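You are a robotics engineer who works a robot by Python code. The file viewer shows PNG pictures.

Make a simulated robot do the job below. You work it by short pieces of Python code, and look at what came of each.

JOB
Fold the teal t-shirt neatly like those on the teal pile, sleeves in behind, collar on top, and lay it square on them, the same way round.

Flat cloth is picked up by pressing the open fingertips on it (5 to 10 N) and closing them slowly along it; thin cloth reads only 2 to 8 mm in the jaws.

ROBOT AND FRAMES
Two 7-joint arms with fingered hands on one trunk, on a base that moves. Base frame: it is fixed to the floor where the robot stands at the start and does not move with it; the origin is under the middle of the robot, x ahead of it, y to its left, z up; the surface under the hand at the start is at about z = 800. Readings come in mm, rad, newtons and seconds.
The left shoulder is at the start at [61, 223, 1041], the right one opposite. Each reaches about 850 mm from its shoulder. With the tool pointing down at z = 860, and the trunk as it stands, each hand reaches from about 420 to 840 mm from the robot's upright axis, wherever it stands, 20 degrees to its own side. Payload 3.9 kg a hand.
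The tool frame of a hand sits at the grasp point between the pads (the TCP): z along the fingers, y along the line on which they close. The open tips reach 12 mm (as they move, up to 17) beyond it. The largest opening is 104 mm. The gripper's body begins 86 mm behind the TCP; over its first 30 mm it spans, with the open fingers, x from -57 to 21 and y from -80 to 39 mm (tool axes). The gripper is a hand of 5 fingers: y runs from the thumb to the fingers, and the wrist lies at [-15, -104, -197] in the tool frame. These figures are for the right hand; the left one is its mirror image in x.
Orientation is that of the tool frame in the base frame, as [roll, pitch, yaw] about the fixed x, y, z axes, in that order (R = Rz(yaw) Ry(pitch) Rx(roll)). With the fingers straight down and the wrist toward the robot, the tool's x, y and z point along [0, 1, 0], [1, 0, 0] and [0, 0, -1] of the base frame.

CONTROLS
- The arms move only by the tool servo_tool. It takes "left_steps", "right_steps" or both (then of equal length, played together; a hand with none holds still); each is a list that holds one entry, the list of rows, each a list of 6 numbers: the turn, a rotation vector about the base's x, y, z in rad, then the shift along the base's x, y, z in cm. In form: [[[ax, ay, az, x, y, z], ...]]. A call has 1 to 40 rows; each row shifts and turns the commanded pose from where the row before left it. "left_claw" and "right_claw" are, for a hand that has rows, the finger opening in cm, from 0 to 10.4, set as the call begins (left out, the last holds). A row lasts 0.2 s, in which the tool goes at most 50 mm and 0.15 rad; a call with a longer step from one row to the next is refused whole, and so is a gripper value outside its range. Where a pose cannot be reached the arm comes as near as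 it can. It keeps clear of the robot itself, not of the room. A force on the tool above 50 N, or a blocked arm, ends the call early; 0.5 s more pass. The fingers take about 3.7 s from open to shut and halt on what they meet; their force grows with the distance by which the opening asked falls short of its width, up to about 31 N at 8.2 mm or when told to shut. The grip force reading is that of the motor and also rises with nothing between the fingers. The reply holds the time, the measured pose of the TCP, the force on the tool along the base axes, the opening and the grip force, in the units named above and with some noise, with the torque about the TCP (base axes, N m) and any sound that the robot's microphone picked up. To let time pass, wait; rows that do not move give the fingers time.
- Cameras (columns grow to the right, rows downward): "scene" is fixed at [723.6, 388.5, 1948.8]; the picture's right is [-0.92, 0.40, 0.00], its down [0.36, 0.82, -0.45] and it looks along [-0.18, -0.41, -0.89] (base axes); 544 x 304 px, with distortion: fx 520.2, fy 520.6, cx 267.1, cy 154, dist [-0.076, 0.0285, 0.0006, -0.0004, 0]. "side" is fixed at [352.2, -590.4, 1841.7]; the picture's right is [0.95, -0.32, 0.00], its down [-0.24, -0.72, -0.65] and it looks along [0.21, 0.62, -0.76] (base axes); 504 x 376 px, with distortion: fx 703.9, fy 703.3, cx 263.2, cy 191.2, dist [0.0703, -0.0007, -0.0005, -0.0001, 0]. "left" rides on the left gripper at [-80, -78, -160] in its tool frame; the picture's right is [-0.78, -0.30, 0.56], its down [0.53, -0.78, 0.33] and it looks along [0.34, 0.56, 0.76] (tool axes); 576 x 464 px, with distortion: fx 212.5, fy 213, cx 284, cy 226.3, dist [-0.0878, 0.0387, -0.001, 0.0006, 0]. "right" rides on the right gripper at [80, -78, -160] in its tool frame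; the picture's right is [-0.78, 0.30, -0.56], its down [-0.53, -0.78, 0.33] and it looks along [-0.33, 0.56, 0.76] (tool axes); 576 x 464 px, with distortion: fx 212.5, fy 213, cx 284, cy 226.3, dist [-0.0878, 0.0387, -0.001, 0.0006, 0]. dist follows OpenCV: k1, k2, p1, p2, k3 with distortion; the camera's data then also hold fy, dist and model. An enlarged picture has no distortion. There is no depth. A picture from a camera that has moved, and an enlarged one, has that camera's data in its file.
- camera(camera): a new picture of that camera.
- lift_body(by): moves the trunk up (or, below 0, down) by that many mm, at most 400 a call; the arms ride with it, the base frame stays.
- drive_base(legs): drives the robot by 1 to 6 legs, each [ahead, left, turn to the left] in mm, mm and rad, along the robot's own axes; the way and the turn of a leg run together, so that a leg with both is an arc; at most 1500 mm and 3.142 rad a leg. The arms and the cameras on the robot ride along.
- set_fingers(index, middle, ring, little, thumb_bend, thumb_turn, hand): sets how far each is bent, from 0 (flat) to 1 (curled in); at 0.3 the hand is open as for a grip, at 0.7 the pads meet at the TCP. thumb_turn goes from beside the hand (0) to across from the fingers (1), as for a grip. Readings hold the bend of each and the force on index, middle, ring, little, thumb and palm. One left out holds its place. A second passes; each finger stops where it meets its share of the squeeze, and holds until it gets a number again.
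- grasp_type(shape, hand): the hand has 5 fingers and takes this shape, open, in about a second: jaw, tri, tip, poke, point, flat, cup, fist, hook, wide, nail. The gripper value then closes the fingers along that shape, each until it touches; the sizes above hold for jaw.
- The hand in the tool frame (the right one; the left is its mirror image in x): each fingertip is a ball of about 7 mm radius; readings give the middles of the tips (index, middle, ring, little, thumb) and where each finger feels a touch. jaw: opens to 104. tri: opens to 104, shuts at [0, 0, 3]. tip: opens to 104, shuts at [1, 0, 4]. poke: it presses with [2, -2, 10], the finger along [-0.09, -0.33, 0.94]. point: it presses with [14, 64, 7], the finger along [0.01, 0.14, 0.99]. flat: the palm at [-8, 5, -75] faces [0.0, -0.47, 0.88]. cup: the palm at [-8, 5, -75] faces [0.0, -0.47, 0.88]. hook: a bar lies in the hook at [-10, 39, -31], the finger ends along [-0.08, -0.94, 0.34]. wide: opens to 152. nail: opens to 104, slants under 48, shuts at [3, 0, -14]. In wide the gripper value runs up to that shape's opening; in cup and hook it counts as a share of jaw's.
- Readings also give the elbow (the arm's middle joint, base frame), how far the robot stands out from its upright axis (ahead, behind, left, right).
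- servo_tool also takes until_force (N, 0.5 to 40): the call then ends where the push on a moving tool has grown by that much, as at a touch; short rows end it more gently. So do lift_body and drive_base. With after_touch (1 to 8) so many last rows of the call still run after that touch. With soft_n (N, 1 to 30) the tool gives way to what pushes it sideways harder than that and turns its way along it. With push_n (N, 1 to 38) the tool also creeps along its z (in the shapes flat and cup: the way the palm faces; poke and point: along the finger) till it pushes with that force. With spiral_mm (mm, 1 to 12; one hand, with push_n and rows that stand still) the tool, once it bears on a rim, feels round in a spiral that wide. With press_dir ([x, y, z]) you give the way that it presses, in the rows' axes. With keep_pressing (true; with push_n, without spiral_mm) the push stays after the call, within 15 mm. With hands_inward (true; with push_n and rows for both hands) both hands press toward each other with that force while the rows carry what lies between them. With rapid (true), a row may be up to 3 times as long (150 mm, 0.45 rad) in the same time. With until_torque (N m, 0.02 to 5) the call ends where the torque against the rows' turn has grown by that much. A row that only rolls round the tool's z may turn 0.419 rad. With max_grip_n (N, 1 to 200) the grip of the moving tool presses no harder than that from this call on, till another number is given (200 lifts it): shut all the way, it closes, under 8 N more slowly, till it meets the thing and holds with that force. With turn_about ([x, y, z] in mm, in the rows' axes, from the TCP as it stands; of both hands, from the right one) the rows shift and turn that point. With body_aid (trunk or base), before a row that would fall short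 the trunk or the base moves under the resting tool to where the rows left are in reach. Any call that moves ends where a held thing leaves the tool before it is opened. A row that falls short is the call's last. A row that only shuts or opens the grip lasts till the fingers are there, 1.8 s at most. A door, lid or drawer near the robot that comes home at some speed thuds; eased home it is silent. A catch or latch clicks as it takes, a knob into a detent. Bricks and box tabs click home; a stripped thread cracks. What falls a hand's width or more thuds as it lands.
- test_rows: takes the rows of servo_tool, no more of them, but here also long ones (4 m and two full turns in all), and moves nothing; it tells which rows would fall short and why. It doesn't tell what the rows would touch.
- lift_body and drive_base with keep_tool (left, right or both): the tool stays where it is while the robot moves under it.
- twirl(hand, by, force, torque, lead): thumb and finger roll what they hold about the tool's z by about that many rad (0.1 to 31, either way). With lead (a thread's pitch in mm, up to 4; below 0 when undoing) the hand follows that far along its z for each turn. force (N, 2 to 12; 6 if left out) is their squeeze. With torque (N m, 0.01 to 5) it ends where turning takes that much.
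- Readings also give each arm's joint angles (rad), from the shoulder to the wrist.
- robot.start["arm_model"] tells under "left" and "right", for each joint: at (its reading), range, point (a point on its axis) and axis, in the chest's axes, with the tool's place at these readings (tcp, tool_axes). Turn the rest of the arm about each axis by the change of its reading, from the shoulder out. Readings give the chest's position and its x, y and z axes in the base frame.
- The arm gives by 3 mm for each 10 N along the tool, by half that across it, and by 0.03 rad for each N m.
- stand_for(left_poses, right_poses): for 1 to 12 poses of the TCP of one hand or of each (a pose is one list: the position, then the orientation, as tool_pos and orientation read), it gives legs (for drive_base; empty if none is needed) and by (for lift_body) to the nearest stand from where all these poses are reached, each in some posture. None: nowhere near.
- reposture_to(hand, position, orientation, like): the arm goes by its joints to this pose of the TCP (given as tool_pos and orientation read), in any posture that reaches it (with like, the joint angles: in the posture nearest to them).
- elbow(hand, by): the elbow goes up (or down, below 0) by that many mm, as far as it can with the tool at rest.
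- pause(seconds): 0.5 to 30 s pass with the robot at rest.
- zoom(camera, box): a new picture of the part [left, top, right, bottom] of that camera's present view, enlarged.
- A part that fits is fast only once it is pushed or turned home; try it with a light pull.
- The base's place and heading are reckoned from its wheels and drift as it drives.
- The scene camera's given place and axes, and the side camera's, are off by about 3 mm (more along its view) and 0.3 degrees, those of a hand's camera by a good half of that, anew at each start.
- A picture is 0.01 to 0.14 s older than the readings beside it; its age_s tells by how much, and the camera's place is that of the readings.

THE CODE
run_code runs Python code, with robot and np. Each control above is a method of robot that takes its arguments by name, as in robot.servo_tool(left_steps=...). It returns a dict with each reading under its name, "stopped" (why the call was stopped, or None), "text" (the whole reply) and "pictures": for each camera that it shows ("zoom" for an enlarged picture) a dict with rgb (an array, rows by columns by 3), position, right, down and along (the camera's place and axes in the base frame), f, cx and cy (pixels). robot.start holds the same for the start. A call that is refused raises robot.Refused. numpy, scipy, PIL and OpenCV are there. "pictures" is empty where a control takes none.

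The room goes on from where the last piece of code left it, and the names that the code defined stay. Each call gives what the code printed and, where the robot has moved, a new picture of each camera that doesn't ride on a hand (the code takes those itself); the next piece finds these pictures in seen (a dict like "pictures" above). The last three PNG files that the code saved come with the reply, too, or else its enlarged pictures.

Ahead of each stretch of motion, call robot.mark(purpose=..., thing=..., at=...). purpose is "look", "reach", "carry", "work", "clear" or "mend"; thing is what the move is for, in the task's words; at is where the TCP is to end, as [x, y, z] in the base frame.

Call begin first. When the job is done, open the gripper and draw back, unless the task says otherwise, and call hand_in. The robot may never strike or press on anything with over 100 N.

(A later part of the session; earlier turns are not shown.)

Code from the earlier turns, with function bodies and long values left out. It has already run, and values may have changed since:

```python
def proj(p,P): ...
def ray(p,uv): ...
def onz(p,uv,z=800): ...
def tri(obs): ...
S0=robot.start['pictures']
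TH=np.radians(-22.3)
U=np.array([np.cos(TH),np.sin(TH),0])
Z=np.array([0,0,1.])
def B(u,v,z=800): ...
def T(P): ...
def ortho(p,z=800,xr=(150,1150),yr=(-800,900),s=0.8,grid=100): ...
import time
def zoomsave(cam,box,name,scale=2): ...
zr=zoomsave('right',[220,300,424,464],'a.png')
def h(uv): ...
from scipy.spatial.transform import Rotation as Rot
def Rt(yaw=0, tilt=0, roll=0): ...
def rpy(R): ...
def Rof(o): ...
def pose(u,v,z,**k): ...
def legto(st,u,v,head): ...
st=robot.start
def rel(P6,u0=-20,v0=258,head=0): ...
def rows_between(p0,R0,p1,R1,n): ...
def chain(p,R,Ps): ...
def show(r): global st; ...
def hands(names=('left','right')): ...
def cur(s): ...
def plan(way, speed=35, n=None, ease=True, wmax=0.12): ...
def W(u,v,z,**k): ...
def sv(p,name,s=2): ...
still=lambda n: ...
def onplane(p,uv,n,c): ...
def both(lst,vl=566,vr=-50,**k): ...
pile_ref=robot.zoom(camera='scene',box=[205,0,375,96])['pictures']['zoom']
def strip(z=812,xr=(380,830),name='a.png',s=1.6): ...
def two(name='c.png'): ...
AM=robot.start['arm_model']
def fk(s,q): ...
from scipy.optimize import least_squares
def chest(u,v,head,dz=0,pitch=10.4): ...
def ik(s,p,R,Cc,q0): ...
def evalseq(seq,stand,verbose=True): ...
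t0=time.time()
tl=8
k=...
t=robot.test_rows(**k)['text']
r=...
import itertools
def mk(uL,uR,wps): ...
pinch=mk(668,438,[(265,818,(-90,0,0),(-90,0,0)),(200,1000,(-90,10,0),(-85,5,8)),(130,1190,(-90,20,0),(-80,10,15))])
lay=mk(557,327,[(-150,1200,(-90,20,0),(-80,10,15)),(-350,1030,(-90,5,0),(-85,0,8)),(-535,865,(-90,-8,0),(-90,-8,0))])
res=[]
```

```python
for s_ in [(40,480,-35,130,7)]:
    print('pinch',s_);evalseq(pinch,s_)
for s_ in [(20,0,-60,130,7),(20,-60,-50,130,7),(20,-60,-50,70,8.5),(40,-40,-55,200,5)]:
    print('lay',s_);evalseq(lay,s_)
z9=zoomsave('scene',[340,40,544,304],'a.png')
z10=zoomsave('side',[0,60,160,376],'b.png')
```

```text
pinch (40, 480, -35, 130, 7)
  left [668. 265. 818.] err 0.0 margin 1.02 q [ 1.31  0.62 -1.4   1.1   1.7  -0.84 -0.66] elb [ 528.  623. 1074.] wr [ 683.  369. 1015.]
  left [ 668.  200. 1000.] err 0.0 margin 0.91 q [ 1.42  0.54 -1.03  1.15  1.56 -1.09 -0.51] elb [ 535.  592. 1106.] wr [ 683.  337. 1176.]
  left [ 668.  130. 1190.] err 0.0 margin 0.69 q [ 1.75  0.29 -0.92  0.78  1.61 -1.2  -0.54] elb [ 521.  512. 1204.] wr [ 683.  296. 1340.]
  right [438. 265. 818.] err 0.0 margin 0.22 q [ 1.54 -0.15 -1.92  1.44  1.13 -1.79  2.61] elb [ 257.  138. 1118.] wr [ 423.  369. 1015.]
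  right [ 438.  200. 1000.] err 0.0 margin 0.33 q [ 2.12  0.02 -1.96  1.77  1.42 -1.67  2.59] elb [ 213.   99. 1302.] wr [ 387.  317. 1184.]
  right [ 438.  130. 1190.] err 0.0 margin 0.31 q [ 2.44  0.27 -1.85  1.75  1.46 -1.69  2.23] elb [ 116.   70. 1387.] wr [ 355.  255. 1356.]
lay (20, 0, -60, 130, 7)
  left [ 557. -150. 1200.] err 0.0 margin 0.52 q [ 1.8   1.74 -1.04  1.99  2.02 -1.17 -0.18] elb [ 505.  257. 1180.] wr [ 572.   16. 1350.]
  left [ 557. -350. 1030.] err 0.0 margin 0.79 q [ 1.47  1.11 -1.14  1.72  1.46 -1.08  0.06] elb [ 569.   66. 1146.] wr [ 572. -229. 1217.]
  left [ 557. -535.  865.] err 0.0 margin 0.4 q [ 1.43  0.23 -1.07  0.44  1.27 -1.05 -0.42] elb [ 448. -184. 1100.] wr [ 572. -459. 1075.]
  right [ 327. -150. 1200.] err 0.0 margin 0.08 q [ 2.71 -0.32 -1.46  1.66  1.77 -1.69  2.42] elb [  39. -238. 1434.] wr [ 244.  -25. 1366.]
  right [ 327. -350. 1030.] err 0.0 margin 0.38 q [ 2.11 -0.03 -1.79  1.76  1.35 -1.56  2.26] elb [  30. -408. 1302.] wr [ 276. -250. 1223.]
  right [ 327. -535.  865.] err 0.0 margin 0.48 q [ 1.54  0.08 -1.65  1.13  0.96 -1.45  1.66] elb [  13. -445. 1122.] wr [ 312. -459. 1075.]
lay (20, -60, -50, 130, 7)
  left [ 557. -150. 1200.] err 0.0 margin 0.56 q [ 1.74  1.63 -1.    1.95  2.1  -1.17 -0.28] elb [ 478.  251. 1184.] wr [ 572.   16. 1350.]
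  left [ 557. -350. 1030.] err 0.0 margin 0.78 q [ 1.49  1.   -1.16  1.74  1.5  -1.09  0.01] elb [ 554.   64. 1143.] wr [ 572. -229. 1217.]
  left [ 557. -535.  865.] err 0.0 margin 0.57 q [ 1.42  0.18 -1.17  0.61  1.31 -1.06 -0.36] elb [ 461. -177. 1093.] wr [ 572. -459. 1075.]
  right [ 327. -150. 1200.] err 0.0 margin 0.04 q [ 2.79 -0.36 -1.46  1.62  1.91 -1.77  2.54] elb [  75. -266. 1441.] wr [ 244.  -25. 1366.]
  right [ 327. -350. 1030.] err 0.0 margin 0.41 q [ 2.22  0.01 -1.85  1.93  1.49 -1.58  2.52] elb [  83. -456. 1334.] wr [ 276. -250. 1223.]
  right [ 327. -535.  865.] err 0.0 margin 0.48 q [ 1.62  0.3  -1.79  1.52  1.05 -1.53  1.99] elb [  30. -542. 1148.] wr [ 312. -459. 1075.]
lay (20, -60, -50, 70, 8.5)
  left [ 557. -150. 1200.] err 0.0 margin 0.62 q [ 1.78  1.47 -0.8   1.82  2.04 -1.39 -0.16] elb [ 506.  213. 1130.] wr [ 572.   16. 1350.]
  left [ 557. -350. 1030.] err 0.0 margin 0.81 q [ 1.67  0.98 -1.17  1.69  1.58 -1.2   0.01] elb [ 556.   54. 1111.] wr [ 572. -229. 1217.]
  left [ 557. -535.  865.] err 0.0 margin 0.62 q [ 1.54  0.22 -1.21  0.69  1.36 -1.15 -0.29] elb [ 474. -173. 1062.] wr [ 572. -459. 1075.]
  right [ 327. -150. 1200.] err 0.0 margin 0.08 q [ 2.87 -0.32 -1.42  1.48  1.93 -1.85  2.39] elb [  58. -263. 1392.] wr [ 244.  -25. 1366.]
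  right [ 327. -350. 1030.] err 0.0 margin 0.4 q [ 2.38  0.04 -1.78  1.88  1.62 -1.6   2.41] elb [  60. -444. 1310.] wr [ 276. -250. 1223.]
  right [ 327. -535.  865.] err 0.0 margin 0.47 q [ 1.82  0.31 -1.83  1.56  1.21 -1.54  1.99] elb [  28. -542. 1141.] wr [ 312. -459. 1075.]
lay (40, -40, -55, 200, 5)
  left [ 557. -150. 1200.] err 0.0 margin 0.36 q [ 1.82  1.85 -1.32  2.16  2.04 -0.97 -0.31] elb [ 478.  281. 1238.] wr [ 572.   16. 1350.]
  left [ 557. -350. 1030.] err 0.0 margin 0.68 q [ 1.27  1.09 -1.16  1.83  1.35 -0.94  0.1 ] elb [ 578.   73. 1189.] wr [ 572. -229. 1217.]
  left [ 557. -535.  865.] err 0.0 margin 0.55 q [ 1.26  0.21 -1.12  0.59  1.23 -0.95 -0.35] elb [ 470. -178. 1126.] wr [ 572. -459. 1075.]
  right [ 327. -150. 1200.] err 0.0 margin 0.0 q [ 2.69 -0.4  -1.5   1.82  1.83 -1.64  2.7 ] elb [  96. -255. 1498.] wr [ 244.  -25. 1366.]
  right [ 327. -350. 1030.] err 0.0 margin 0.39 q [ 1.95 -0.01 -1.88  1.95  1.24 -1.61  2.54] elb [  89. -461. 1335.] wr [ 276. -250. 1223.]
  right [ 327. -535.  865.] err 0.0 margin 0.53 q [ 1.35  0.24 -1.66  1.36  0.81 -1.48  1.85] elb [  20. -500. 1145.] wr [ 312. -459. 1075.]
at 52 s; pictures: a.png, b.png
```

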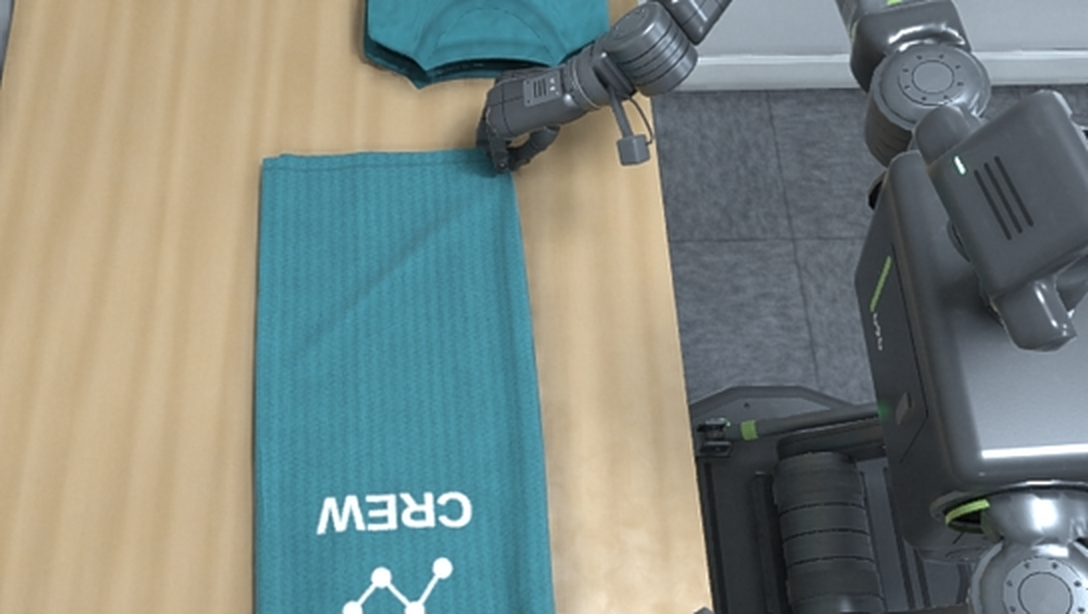

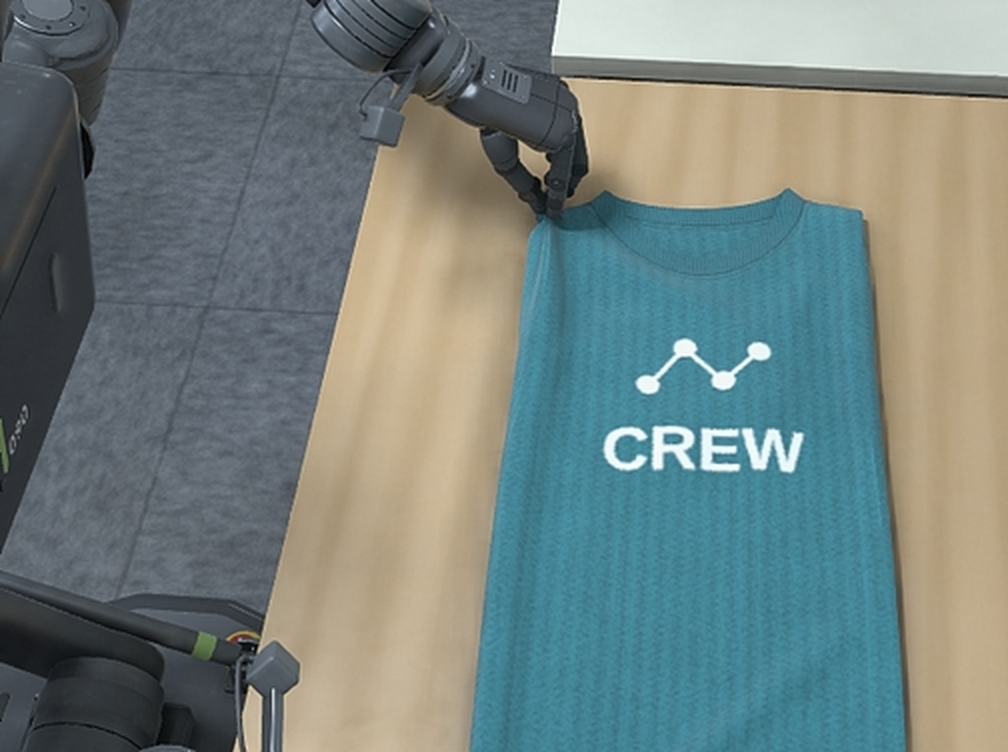

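```python
def evalseq2(seq,stand):
    Cc=chest(*stand);E=0;M=9;vmin=0
    for s in seq:
        q=np.array(AM[s]['at'])
        for p,R in seq[s]:
            q,e,m,pts=ik(s,p,R,Cc,q);E=max(E,e);M=min(M,m);vmin=min(vmin,T(pts[3])[1])
    return round(E,1),round(M,2),round(vmin)
lay=mk(557,327,[(-150,1200,(-90,25,0),(80,20,0)),(-350,1030,(-90,12,0),(85,5,0)),(-535,865,(-90,0,0),(85,-5,0))])
res=[]
for u0,v0,hd,dz in itertools.product((-40,10),(-200,-150,-100,-50),(-20,-30,-40,-50),(100,)):
    res.append((evalseq2(lay,(u0,v0,hd,dz,8)),u0,v0,hd,dz))
for x in sorted(res,key=lambda a:(a[0][0]>1,-a[0][1],a[0][0]))[:14]: print('lay',x)
pinch=mk(668,438,[(265,818,(-90,0,0),(90,0,0)),(240,1000,(-90,12,0),(85,10,0)),(220,1200,(-90,25,0),(80,20,0))])
for i,du in ((1,40),(2,100)):
    for s in pinch: pinch[s][i]=(pinch[s][i][0]-U*du,pinch[s][i][1])
for s_ in [(-3,255,0),(0,300,-20),(0,330,-30),(0,350,-40),(0,400,-40)]: print('pinch',s_,evalseq2(pinch,s_+(100,8)))
# base outline from the start pictures (base frame, robot at origin)
for z in (150,250):
    print(z,[onz(S0['scene'],uv,z)[:2].round() for uv in [(385,285),(420,290),(455,275),(470,255)]],[onz(S0['left'],h(uv),z)[:2].round() for uv in [(922,750),(915,800),(960,925)]])
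print('estop',tri([(S0['scene'],(420,262)),(S0['left'],h((1003,895)))]))
```

```text
lay ((np.float64(0.0), np.float64(0.46), -607), 10, -100, -40, 100)
lay ((np.float64(0.0), np.float64(0.43), -726), 10, -200, -30, 100)
lay ((np.float64(0.0), np.float64(0.42), -681), 10, -150, -30, 100)
lay ((np.float64(0.0), np.float64(0.37), -707), -40, -200, -30, 100)
lay ((np.float64(0.0), np.float64(0.37), -655), 10, -150, -40, 100)
lay ((np.float64(0.0), np.float64(0.36), -521), 10, -50, -50, 100)
lay ((np.float64(0.0), np.float64(0.29), -631), -40, -150, -40, 100)
lay ((np.float64(0.0), np.float64(0.29), -743), 10, -200, -20, 100)
lay ((np.float64(0.0), np.float64(0.29), -568), 10, -100, -50, 100)
lay ((np.float64(0.0), np.float64(0.28), -700), 10, -200, -40, 100)
lay ((np.float64(0.0), np.float64(0.21), -620), 10, -150, -50, 100)
lay ((np.float64(0.0), np.float64(0.2), -676), -40, -200, -40, 100)
lay ((np.float64(0.0), np.float64(0.19), -534), -40, -100, -50, 100)
lay ((np.float64(0.0), np.float64(0.13), -667), 10, -200, -50, 100)
pinch (-3, 255, 0) (np.float64(17.8), np.float64(0.1), -185)
pinch (0, 300, -20) (np.float64(0.0), np.float64(0.56), -153)
pinch (0, 330, -30) (np.float64(0.0), np.float64(0.39), -123)
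pinch (0, 350, -40) (np.float64(0.0), np.float64(0.18), -92)
pinch (0, 400, -40) (np.float64(0.0), np.float64(0.27), -58)
150 [array([193., 192.]), array([ 90., 256.]), array([-50., 262.]), array([-139.,  223.])] [array([209., 173.]), array([148., 231.]), array([ 14., 279.])]
250 [array([222., 203.]), array([125., 264.]), array([ -7., 269.]), array([-91., 232.])] [array([227., 170.]), array([172., 222.]), array([ 50., 266.])]
estop (array([ 94.41748587, 190.14900508, 302.87163646]), [array([ 0.9, -0.2]), array([-1.1, -2. ])])
at 52 s; pictures: none, as the robot has not moved
```

```python
robot.mark(purpose='clear',thing='teal t-shirt, near fold',at=[float(a) for a in B(415,566,990)])
k=plan({'left':[W(412,566,850,tilt=4),W(420,566,890,tilt=2)],'right':[W(425,-50,848,tilt=4),W(425,-50,890,tilt=2)]},speed=15)
for s in k: k[s][0]=[[0.]*6]*4+k[s][0]
t=robot.test_rows(**k)['text'];print(t[:100])
r=robot.servo_tool(**k,left_claw=3.0,right_claw=3.0);show(r)
strip();H=hands();two()
```

```text
every row is in reach
left fingertips at the last pose, as now bent (base frame): [[606.0, 356.0, 88
t 54.9 stopped None base [93.8, 236.8, -0.397] T [ -3. 255.] -0.4
left [420.2 566.7 890.5] y [ 1.   -0.    0.03] z [ 0.03  0.   -1.  ] F [ 0.   0.4 -0.1] gap 29.9 grip 0.1 ff [0.0, 0.0, 0.0, 0.1, 0.0, 0.1] elbow [ 107.  804. 1040.]
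right [425.  -49.8 889.8] y [1.   0.   0.03] z [ 0.03  0.   -1.  ] F [-0.1 -0.   0. ] gap 32.5 grip 0.0 ff [0.0, 0.0, 0.0, 0.0, 0.0, 0.1] elbow [ 116. -291. 1042.]
at 55 s; pictures: scene, side, a.png, b.png, c.png
```

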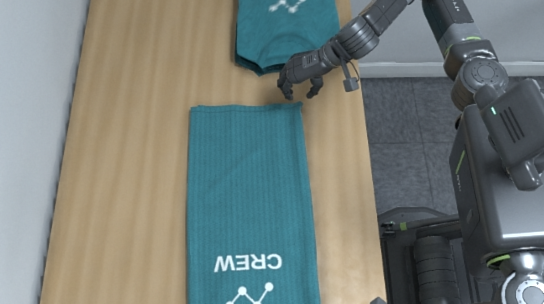

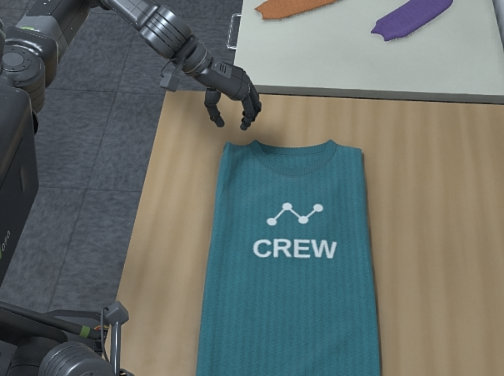

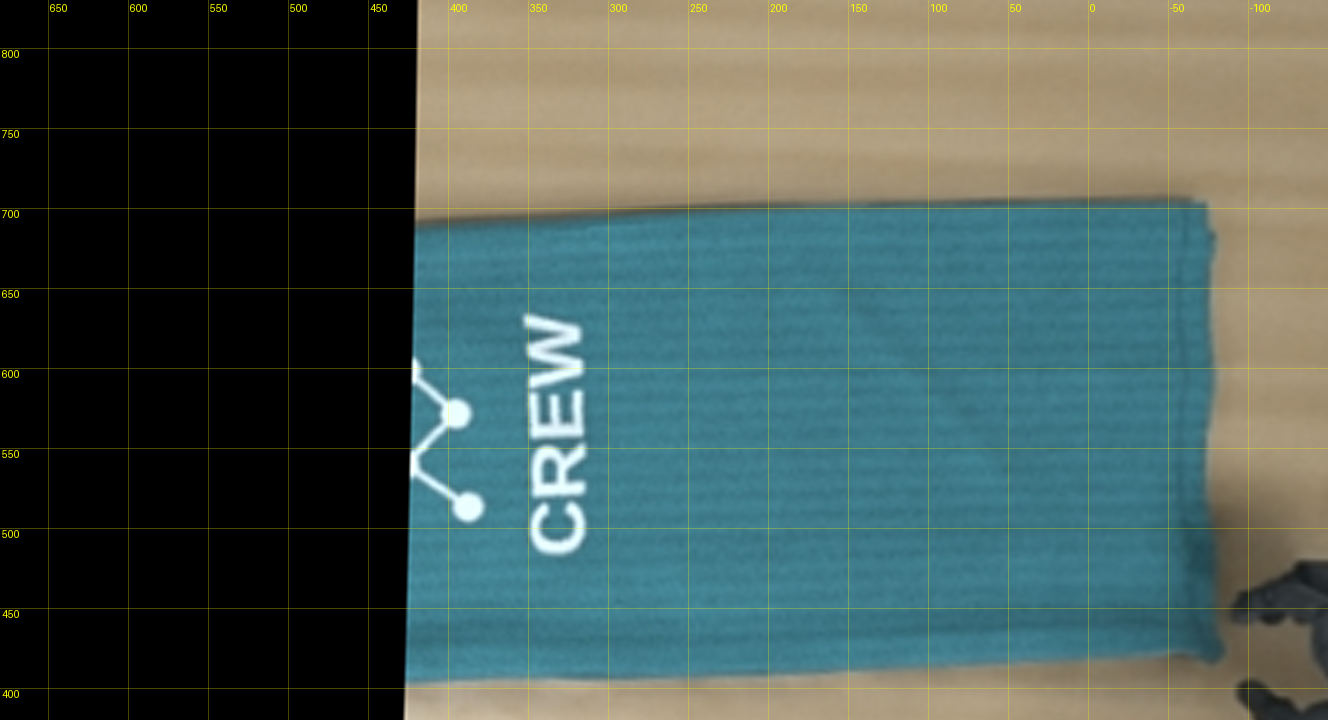

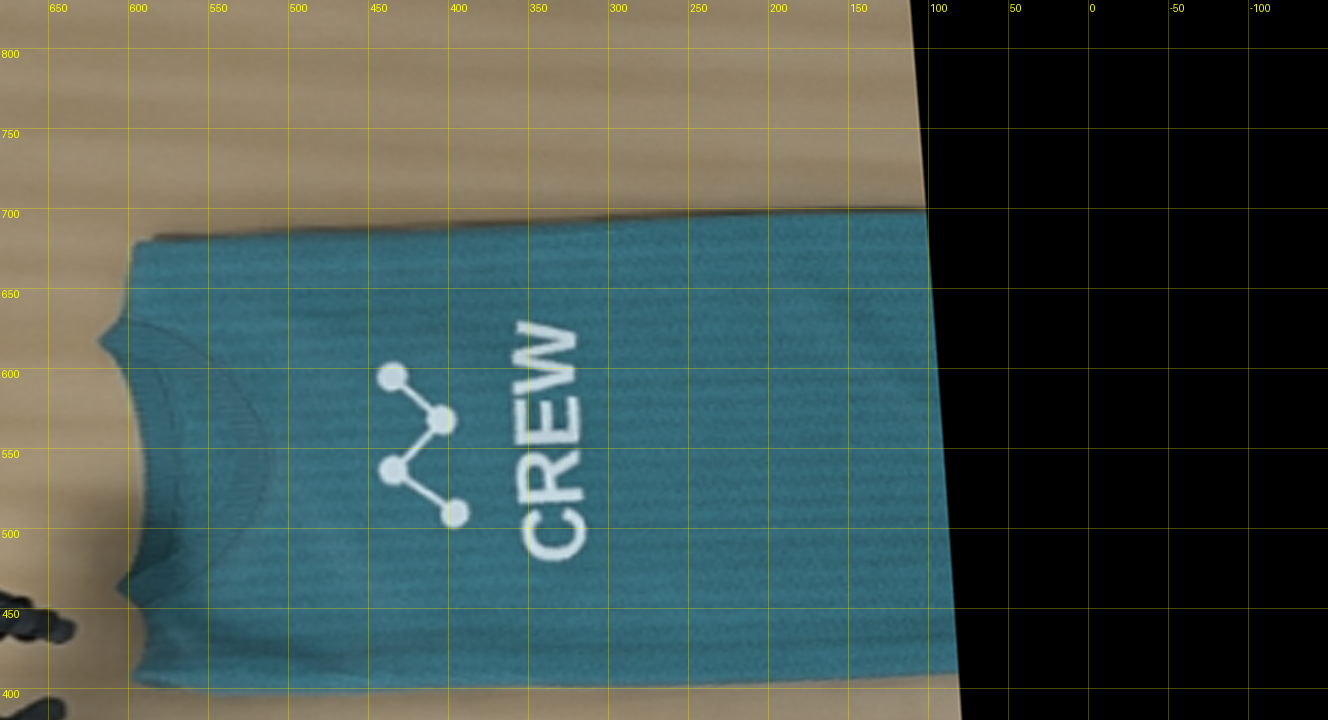

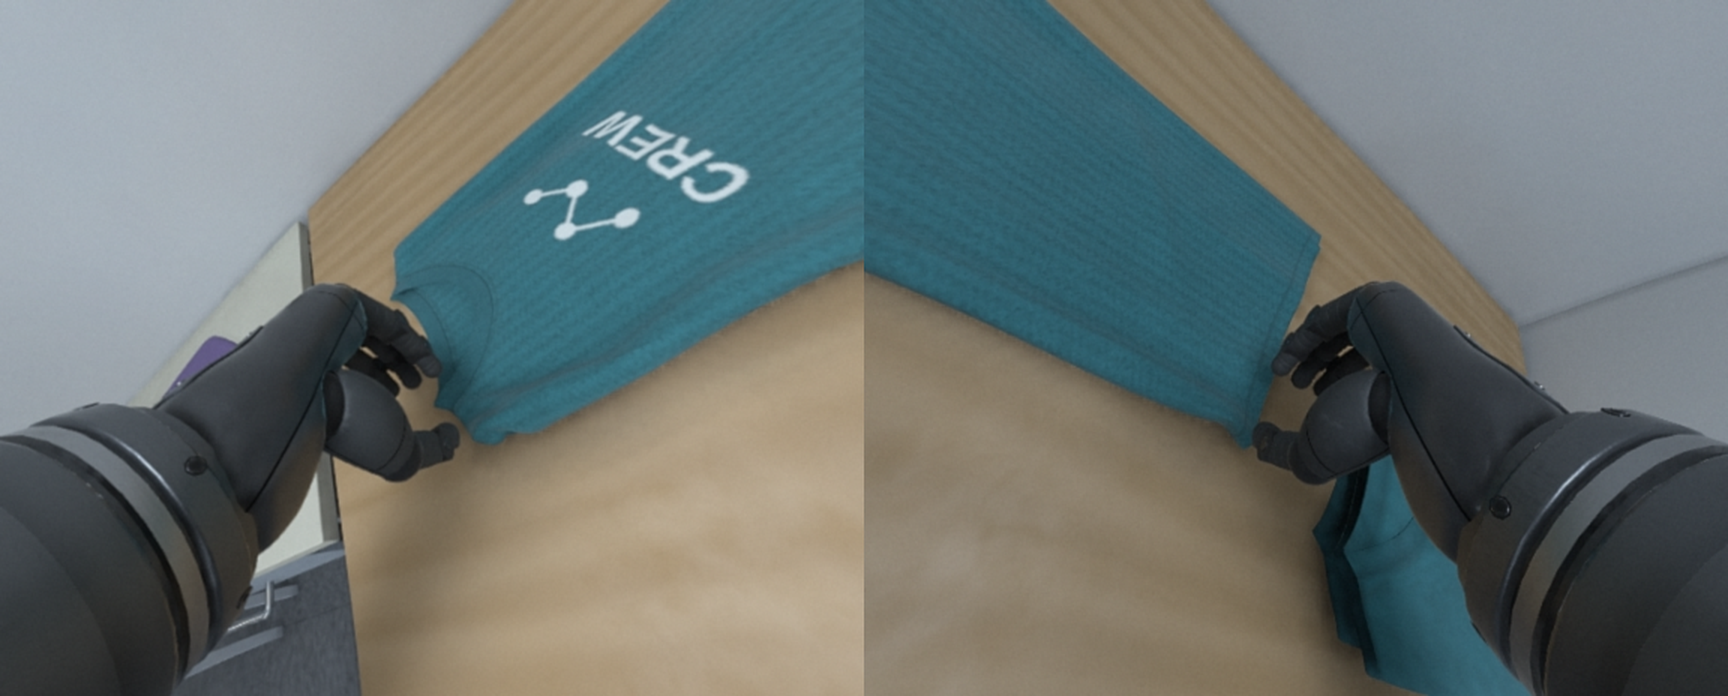

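```python
za=zoomsave('left',[270,200,430,320],'a.png')
zb2=zoomsave('side',[190,120,290,200],'b.png')
zc2=zoomsave('right',[150,200,310,320],'c.png')
```

```text
at 55 s; pictures: a.png, b.png, c.png
```

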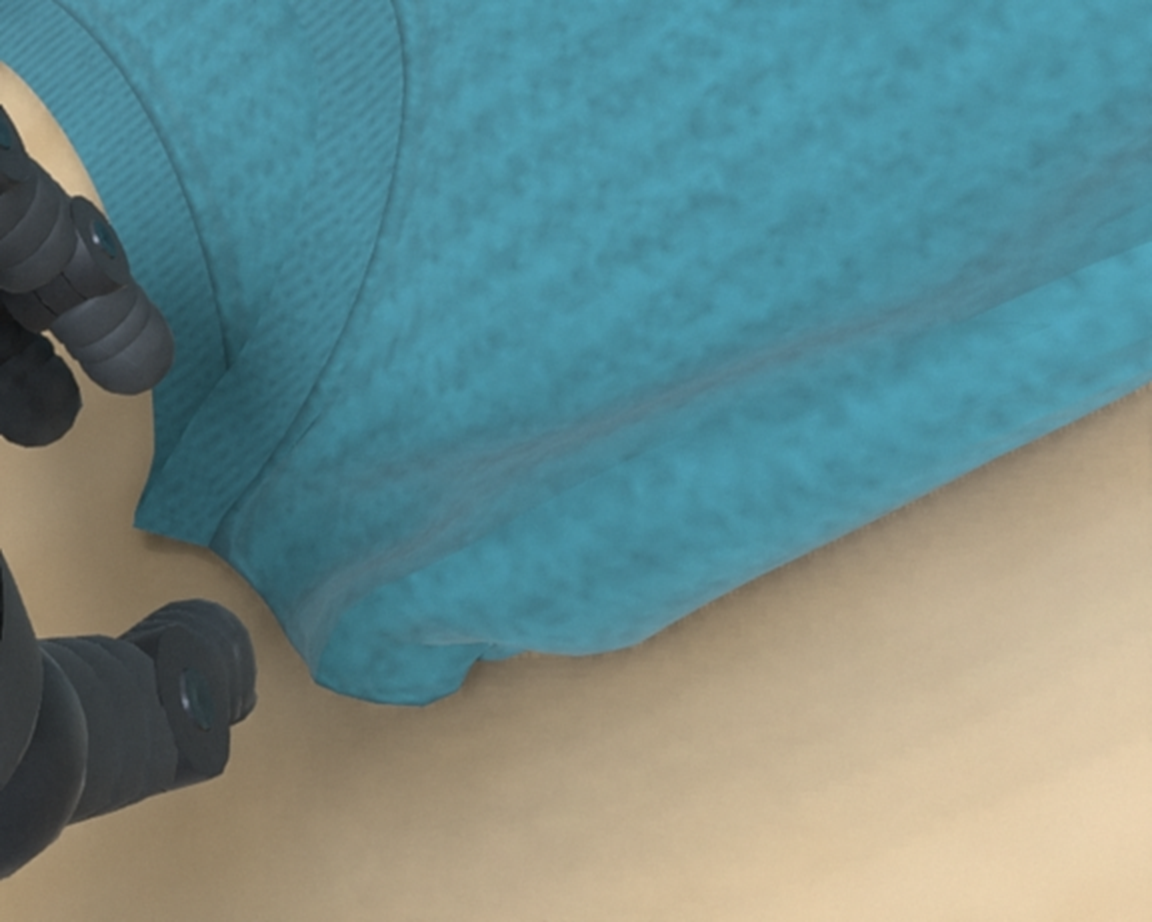

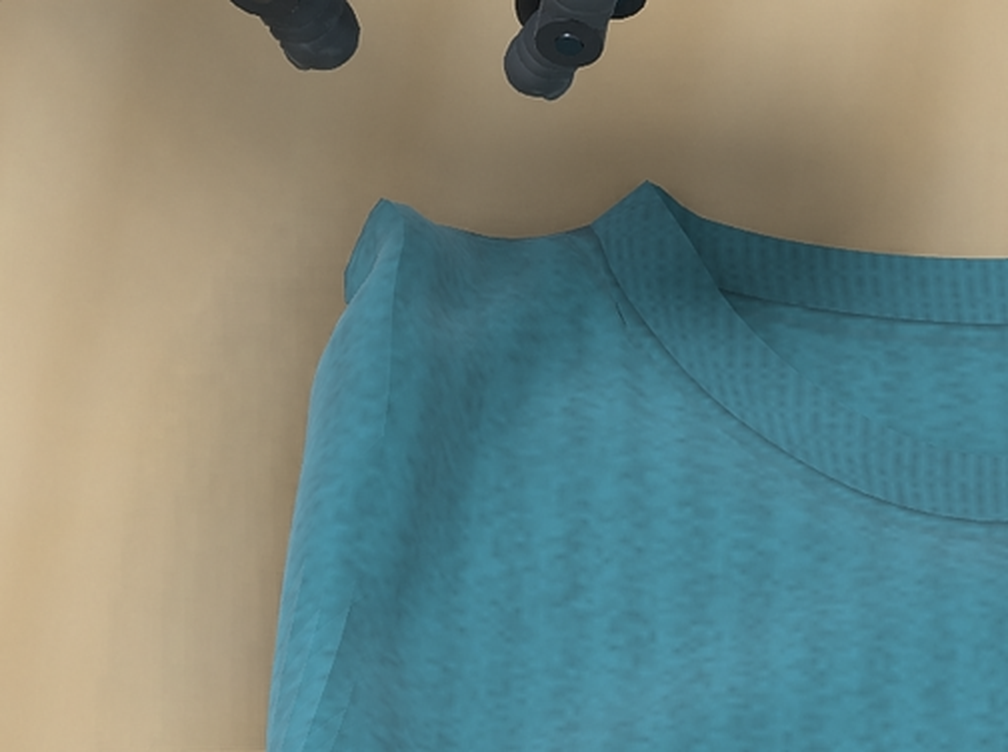

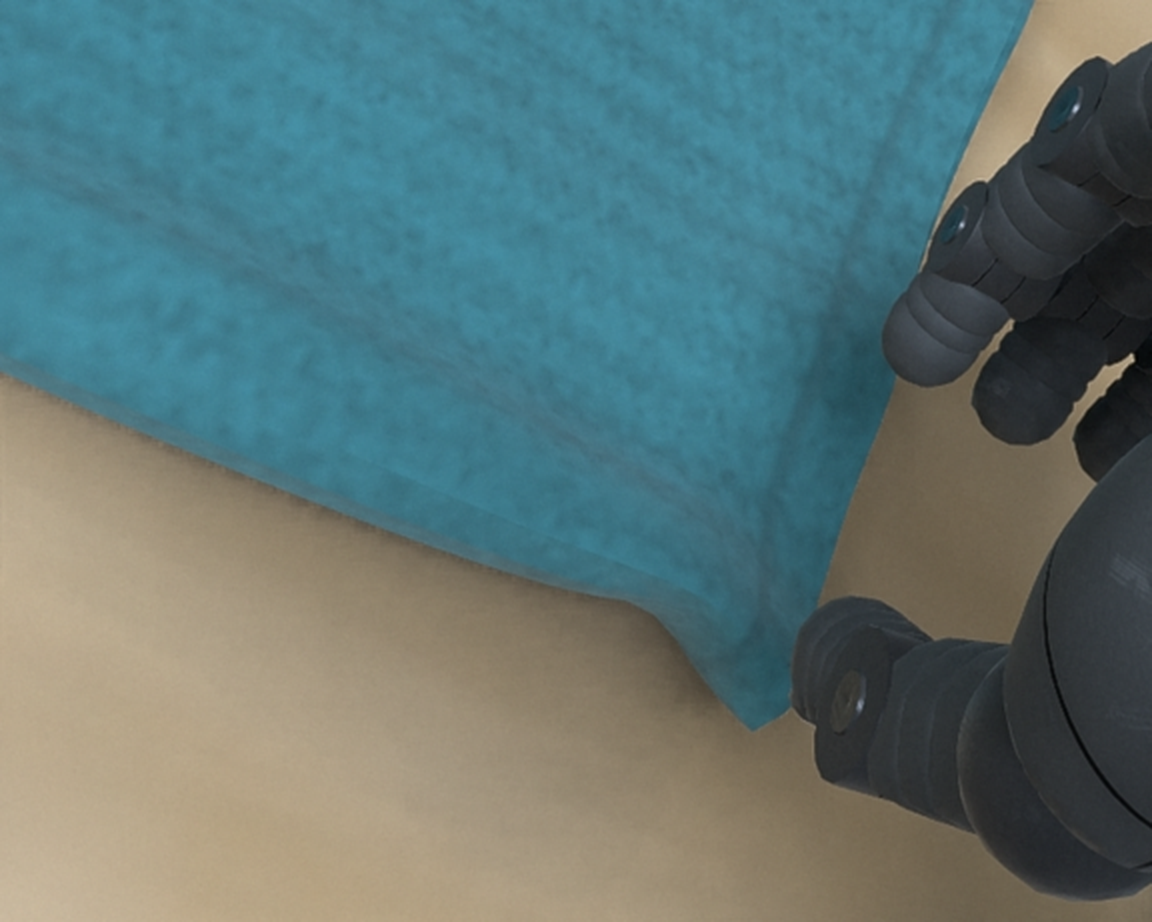

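```python
robot.mark(purpose='reach',thing='teal t-shirt, both edges at mid length',at=[float(a) for a in B(668,249,820)])
r=robot.lift_body(by=110);show(r)
CA=np.array(r['chest axes']).T;C=np.array(r['chest position']);x,y,t=r['robot x, y, heading']
pitch=np.degrees(np.arcsin(-CA[2,0]));fw=(C[:2]-[x,y])@[np.cos(t),np.sin(t)];print(pitch,fw,C[2])
def chest(u,v,head,*a):
    Rb=Rot.from_rotvec(Z*(TH+np.radians(head))).as_matrix()
    return B(u,v,0)+Rb@np.array([fw,0,C[2]]),Rb@Rot.from_rotvec([0,np.radians(pitch),0]).as_matrix()
lay=mk(557,327,[(-150,1210,(-90,25,0),(80,20,0)),(-350,1030,(-90,12,0),(85,5,0)),(-538,865,(-90,0,0),(85,-5,0))])
for s_ in [(10,-100,-40),(10,-80,-44),(20,-70,-44),(10,-60,-48)]: print('lay',s_,evalseq2(lay,s_))
pinch={'left':[W(668,249,818,yaw=-88),W(620,270,1000,yaw=-90,tilt=12),W(557,300,1210,yaw=-90,tilt=25)],'right':[W(438,249,818,yaw=92),W(390,270,1000,yaw=85,tilt=10),W(327,300,1210,yaw=80,tilt=20)]}
for s_ in [(10,340,-44),(10,380,-44),(10,420,-44),(0,360,-35),(0,400,-35)]: print('pinch',s_,evalseq2(pinch,s_))
evalseq(pinch,(10,380,-44));evalseq(lay,(15,-75,-44))
H=hands();HP=H['right'];sv(H['right'],'a.png')
```

```text
t 57.0 stopped None base [93.8, 236.8, -0.397] T [ -3. 255.] -0.4
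left [419.5 566.5 999.1] y [1.   0.   0.03] z [ 0.03  0.   -1.  ] F [-0.1 -0.1  0.2] gap 29.9 grip 0.0 ff [0.0, 0.0, 0.0, 0.0, 0.0, 0.1] elbow [ 106.  793. 1119.]
right [424.4 -49.8 998.7] y [1.   0.   0.03] z [ 0.03  0.   -1.  ] F [-0.4 -0.1  0. ] gap 32.5 grip 0.1 ff [0.1, 0.0, 0.1, 0.0, 0.0, 0.0] elbow [ 114. -280. 1116.]
2.7914085972915346 -13.163511335003664 1162.2
lay (10, -100, -40) (np.float64(7.2), np.float64(0.1), -570)
lay (10, -80, -44) (np.float64(7.2), np.float64(0.1), -537)
lay (20, -70, -44) (np.float64(9.0), np.float64(0.1), -533)
lay (10, -60, -48) (np.float64(7.4), np.float64(0.1), -504)
pinch (10, 340, -44) (np.float64(0.1), np.float64(0.04), -45)
pinch (10, 380, -44) (np.float64(0.0), np.float64(0.09), -21)
pinch (10, 420, -44) (np.float64(0.0), np.float64(0.13), 0)
pinch (0, 360, -35) (np.float64(0.0), np.float64(0.27), -48)
pinch (0, 400, -35) (np.float64(0.0), np.float64(0.33), -24)
  left [668. 249. 818.] err 0.0 margin 1.01 q [ 0.96  0.92 -0.93  1.19  1.61 -1.   -0.75] elb [ 483.  583. 1041.] wr [ 679.  354. 1015.]
  left [ 620.  270. 1000.] err 0.0 margin 0.88 q [ 0.94  1.17 -0.63  1.61  1.75 -1.12 -0.55] elb [ 474.  655. 1087.] wr [ 635.  413. 1171.]
  left [ 557.  300. 1210.] err 0.0 margin 0.74 q [ 1.25  1.29 -0.49  1.76  1.96 -1.27 -0.29] elb [ 471.  679. 1142.] wr [ 572.  478. 1345.]
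  right [438. 249. 818.] err 0.0 margin 0.09 q [ 1.25 -0.31 -1.42  0.71  1.79 -1.36 -1.46] elb [ 161.   88. 1053.] wr [ 456.  145. 1015.]
  right [ 390.  270. 1000.] err 0.0 margin 0.36 q [ 1.45 -0.04 -1.29  1.31  2.   -1.31 -0.97] elb [ 127.    0. 1113.] wr [ 393.  132. 1176.]
  right [ 327.  300. 1210.] err 0.0 margin 0.44 q [ 1.69  0.03 -1.    1.5   2.17 -1.31 -0.56] elb [ 112.  -21. 1195.] wr [ 313.  134. 1360.]
  left [ 557. -150. 1210.] err 0.0 margin 0.73 q [ 1.4   1.37 -0.7   1.78  2.04 -1.2  -0.32] elb [ 466.  243. 1159.] wr [ 572.   28. 1345.]
  left [ 557. -350. 1030.] err 0.0 margin 0.94 q [ 1.34  0.83 -1.03  1.57  1.5  -1.05 -0.16] elb [ 512.   75. 1107.] wr [ 572. -207. 1201.]
  left [ 557. -538.  865.] err 8.1 margin 0.1 q [ 1.42 -0.1  -0.92  0.13  1.32 -0.93 -0.76] elb [ 385. -189. 1109.] wr [ 566. -428. 1062.]
  right [ 327. -150. 1210.] err 0.0 margin 0.44 q [ 1.68  0.03 -0.99  1.53  2.16 -1.3  -0.54] elb [ 117. -476. 1193.] wr [ 313. -316. 1360.]
  right [ 327. -350. 1030.] err 0.0 margin 0.48 q [ 1.54  0.33 -1.28  1.41  2.13 -1.52 -1.13] elb [  44. -535. 1143.] wr [ 331. -472. 1217.]
  right [ 327. -538.  865.] err 0.0 margin 0.4 q [ 1.41  0.3  -1.41  0.8   1.9  -1.61 -1.77] elb [  50. -525. 1097.] wr [ 334. -626. 1071.]
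at 57 s; pictures: scene, side, a.png
```

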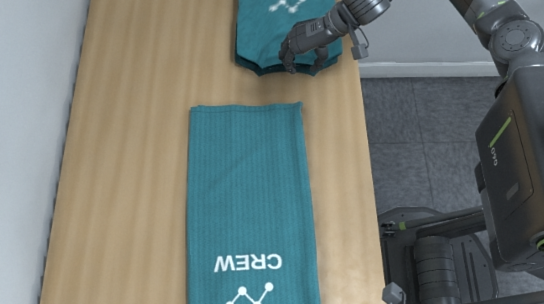

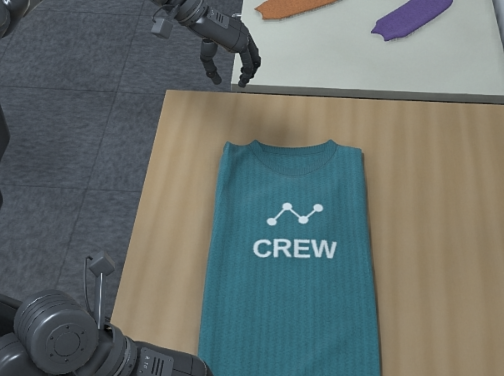

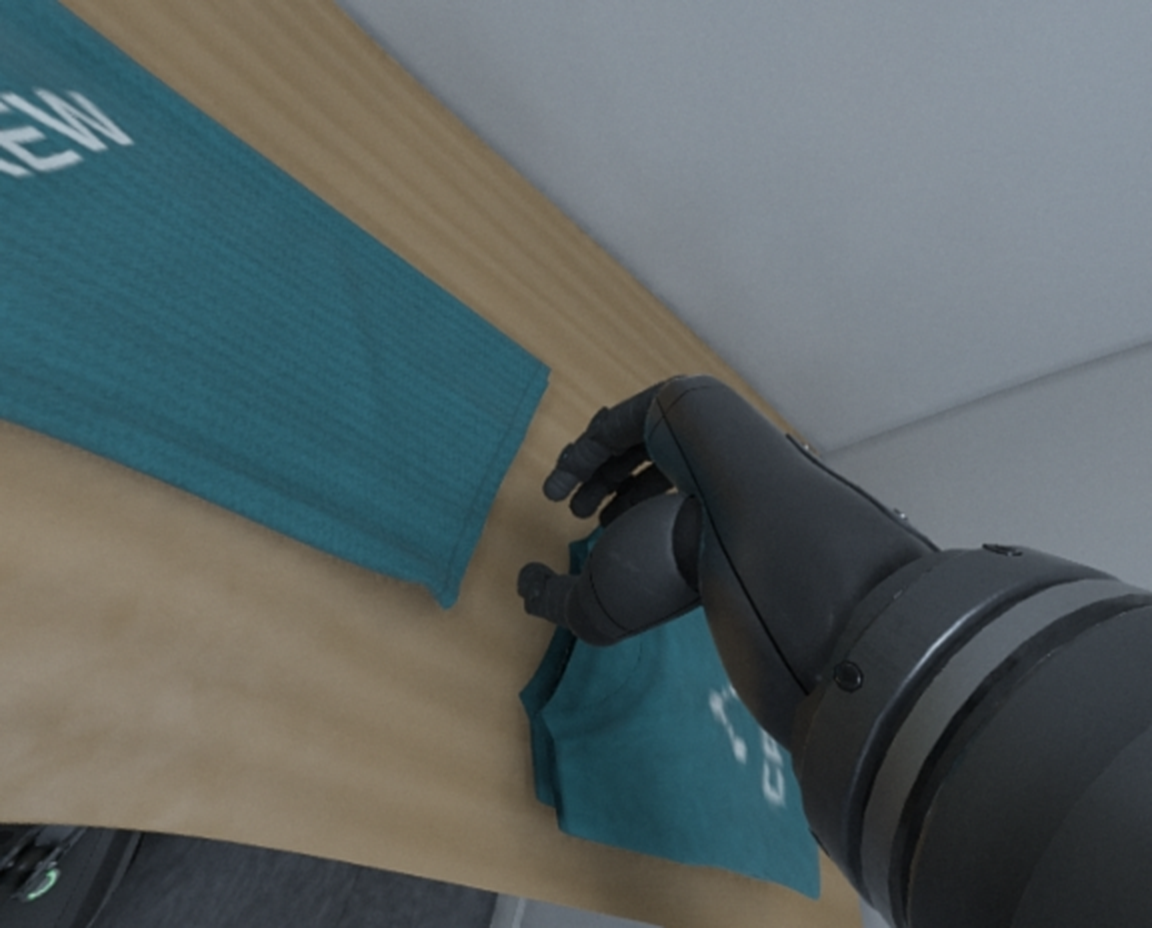

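```python
for z in (825,835): print(z,'near bottom corner',T(onz(HP,h((818,897)),z)).round(),'near shoulder',T(onz(HP,h((560,828)),z)).round(),'neck tip',T(onz(HP,h((540,711)),z)).round(),'low neck',T(onz(HP,h((520,695)),803)).round())
X,e=tri([(HP,h((540,711))),(zr,h((163,572)))]);print('top neck near',T(X).round(),e)
for hd in (-34,-38,-42):
  for v0 in (-100,-130,-160): print('lay',(45,v0,hd),evalseq2(lay,(45,v0,hd)))
  for v0 in (320,360,400): print('pinch',(45,v0,hd),evalseq2(pinch,(45,v0,hd)))
ortho(HP,z=832,xr=(250,650),yr=(-620,-100),s=2,grid=50).save('a.png')
ortho(pile_ref,z=832,xr=(250,650),yr=(-620,-100),s=2,grid=50).save('b.png')
```

```text
825 near bottom corner [ 307. -553.  825.] near shoulder [ 301. -216.  825.] neck tip [ 369. -171.  825.] low neck [ 376. -161.  803.]
835 near bottom corner [ 308. -535.  835.] near shoulder [ 302. -209.  835.] neck tip [ 368. -165.  835.] low neck [ 376. -161.  803.]
top neck near [ 359. -109.  928.] [array([0. , 1.8]), array([ 1.6, -4.7])]
lay (45, -100, -34) (np.float64(8.8), np.float64(0.1), -607)
lay (45, -130, -34) (np.float64(0.0), np.float64(0.36), -636)
lay (45, -160, -34) (np.float64(0.0), np.float64(0.5), -664)
pinch (45, 320, -34) (np.float64(0.0), np.float64(0.37), -89)
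pinch (45, 360, -34) (np.float64(0.0), np.float64(0.45), -67)
pinch (45, 400, -34) (np.float64(0.0), np.float64(0.51), -44)
lay (45, -100, -38) (np.float64(0.1), np.float64(0.32), -594)
lay (45, -130, -38) (np.float64(0.0), np.float64(0.49), -624)
lay (45, -160, -38) (np.float64(0.0), np.float64(0.44), -653)
pinch (45, 320, -38) (np.float64(0.0), np.float64(0.29), -83)
pinch (45, 360, -38) (np.float64(0.0), np.float64(0.36), -60)
pinch (45, 400, -38) (np.float64(0.0), np.float64(0.41), -36)
lay (45, -100, -42) (np.float64(0.0), np.float64(0.48), -580)
lay (45, -130, -42) (np.float64(0.0), np.float64(0.43), -610)
lay (45, -160, -42) (np.float64(0.0), np.float64(0.38), -640)
pinch (45, 320, -42) (np.float64(0.0), np.float64(0.2), -76)
pinch (45, 360, -42) (np.float64(0.0), np.float64(0.26), -53)
pinch (45, 400, -42) (np.float64(0.0), np.float64(0.32), -28)
at 57 s; pictures: a.png, b.png
```

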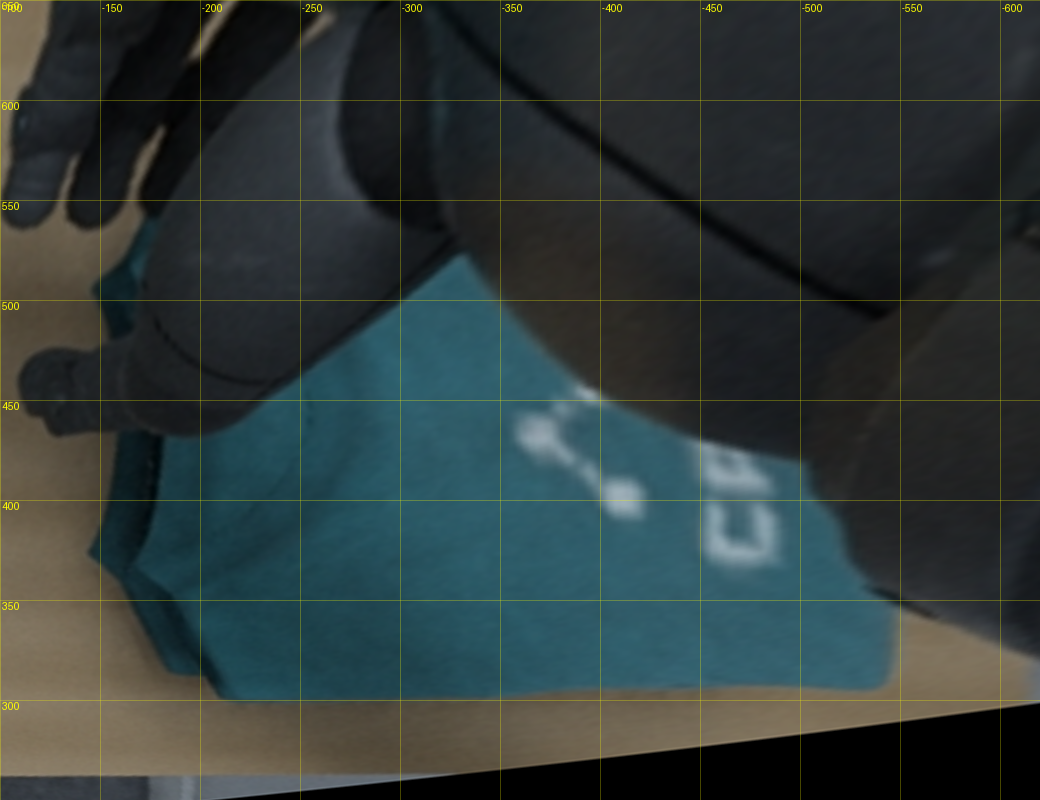

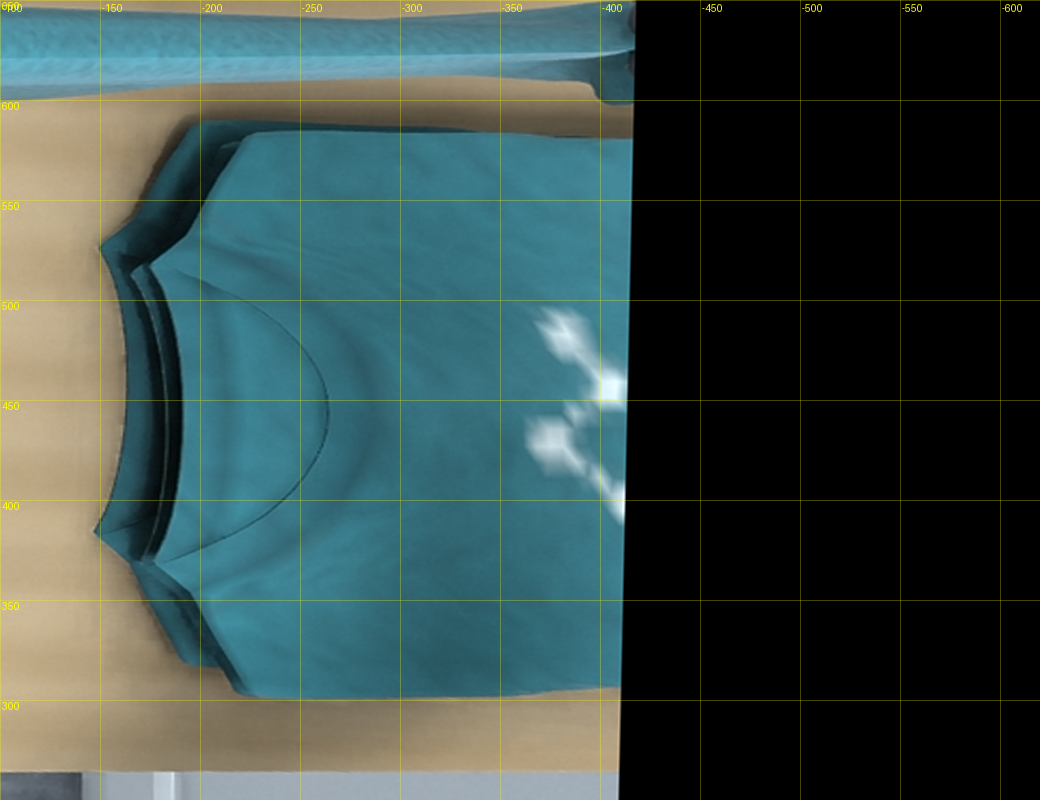

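```python
print(evalseq2(lay,(35,-115,-41)),evalseq2(pinch,(35,365,-41)))
leg=legto(st,35,365,-41);print(leg)
r=robot.drive_base(legs=[leg],keep_tool='right');show(r);print([l for l in r['text'].split('\n') if not l.startswith(('left_','right_'))])
strip();H=hands();two()
```

```text
(np.float64(0.0), np.float64(0.46), -595) (np.float64(0.0), np.float64(0.26), -48)
[-3.5014336071006524, 119.12232092234314, -0.7077934165124107]
t 63.4 stopped None base [171.7, 323.3, -1.083] T [ 36. 364.] -39.8
left [559.  338.2 999.3] y [ 0.77 -0.64  0.03] z [ 0.03 -0.02 -1.  ] F [-0.   0.1  0.3] gap 29.9 grip 0.1 ff [0.1, 0.1, 0.0, 0.0, 0.1, 0.1] elbow [ 459.  713. 1121.]
right [432.5 -43.9 999.4] y [1.   0.02 0.03] z [ 0.03 -0.   -1.  ] F [-0.3 -0.   0. ] gap 32.5 grip 0.1 ff [0.0, 0.0, 0.0, 0.0, 0.0, 0.0] elbow [  44. -110. 1080.]
['clock: 63.4', 'trunk travel left (down, up): [-278.0, 113.0]', 'robot x, y, heading: [171.7, 323.3, -1.083]', 'stands out: [630.0, 380.0, 610.0, 440.0]', 'chest position: [165.6, 337.4, 1163.4]', 'chest axes: [[0.4676, -0.8826, -0.049], [0.8836, 0.4682, -0.0012], [0.024, -0.0427, 0.9988]]']
at 63 s; pictures: scene, side, a.png, b.png, c.png
```

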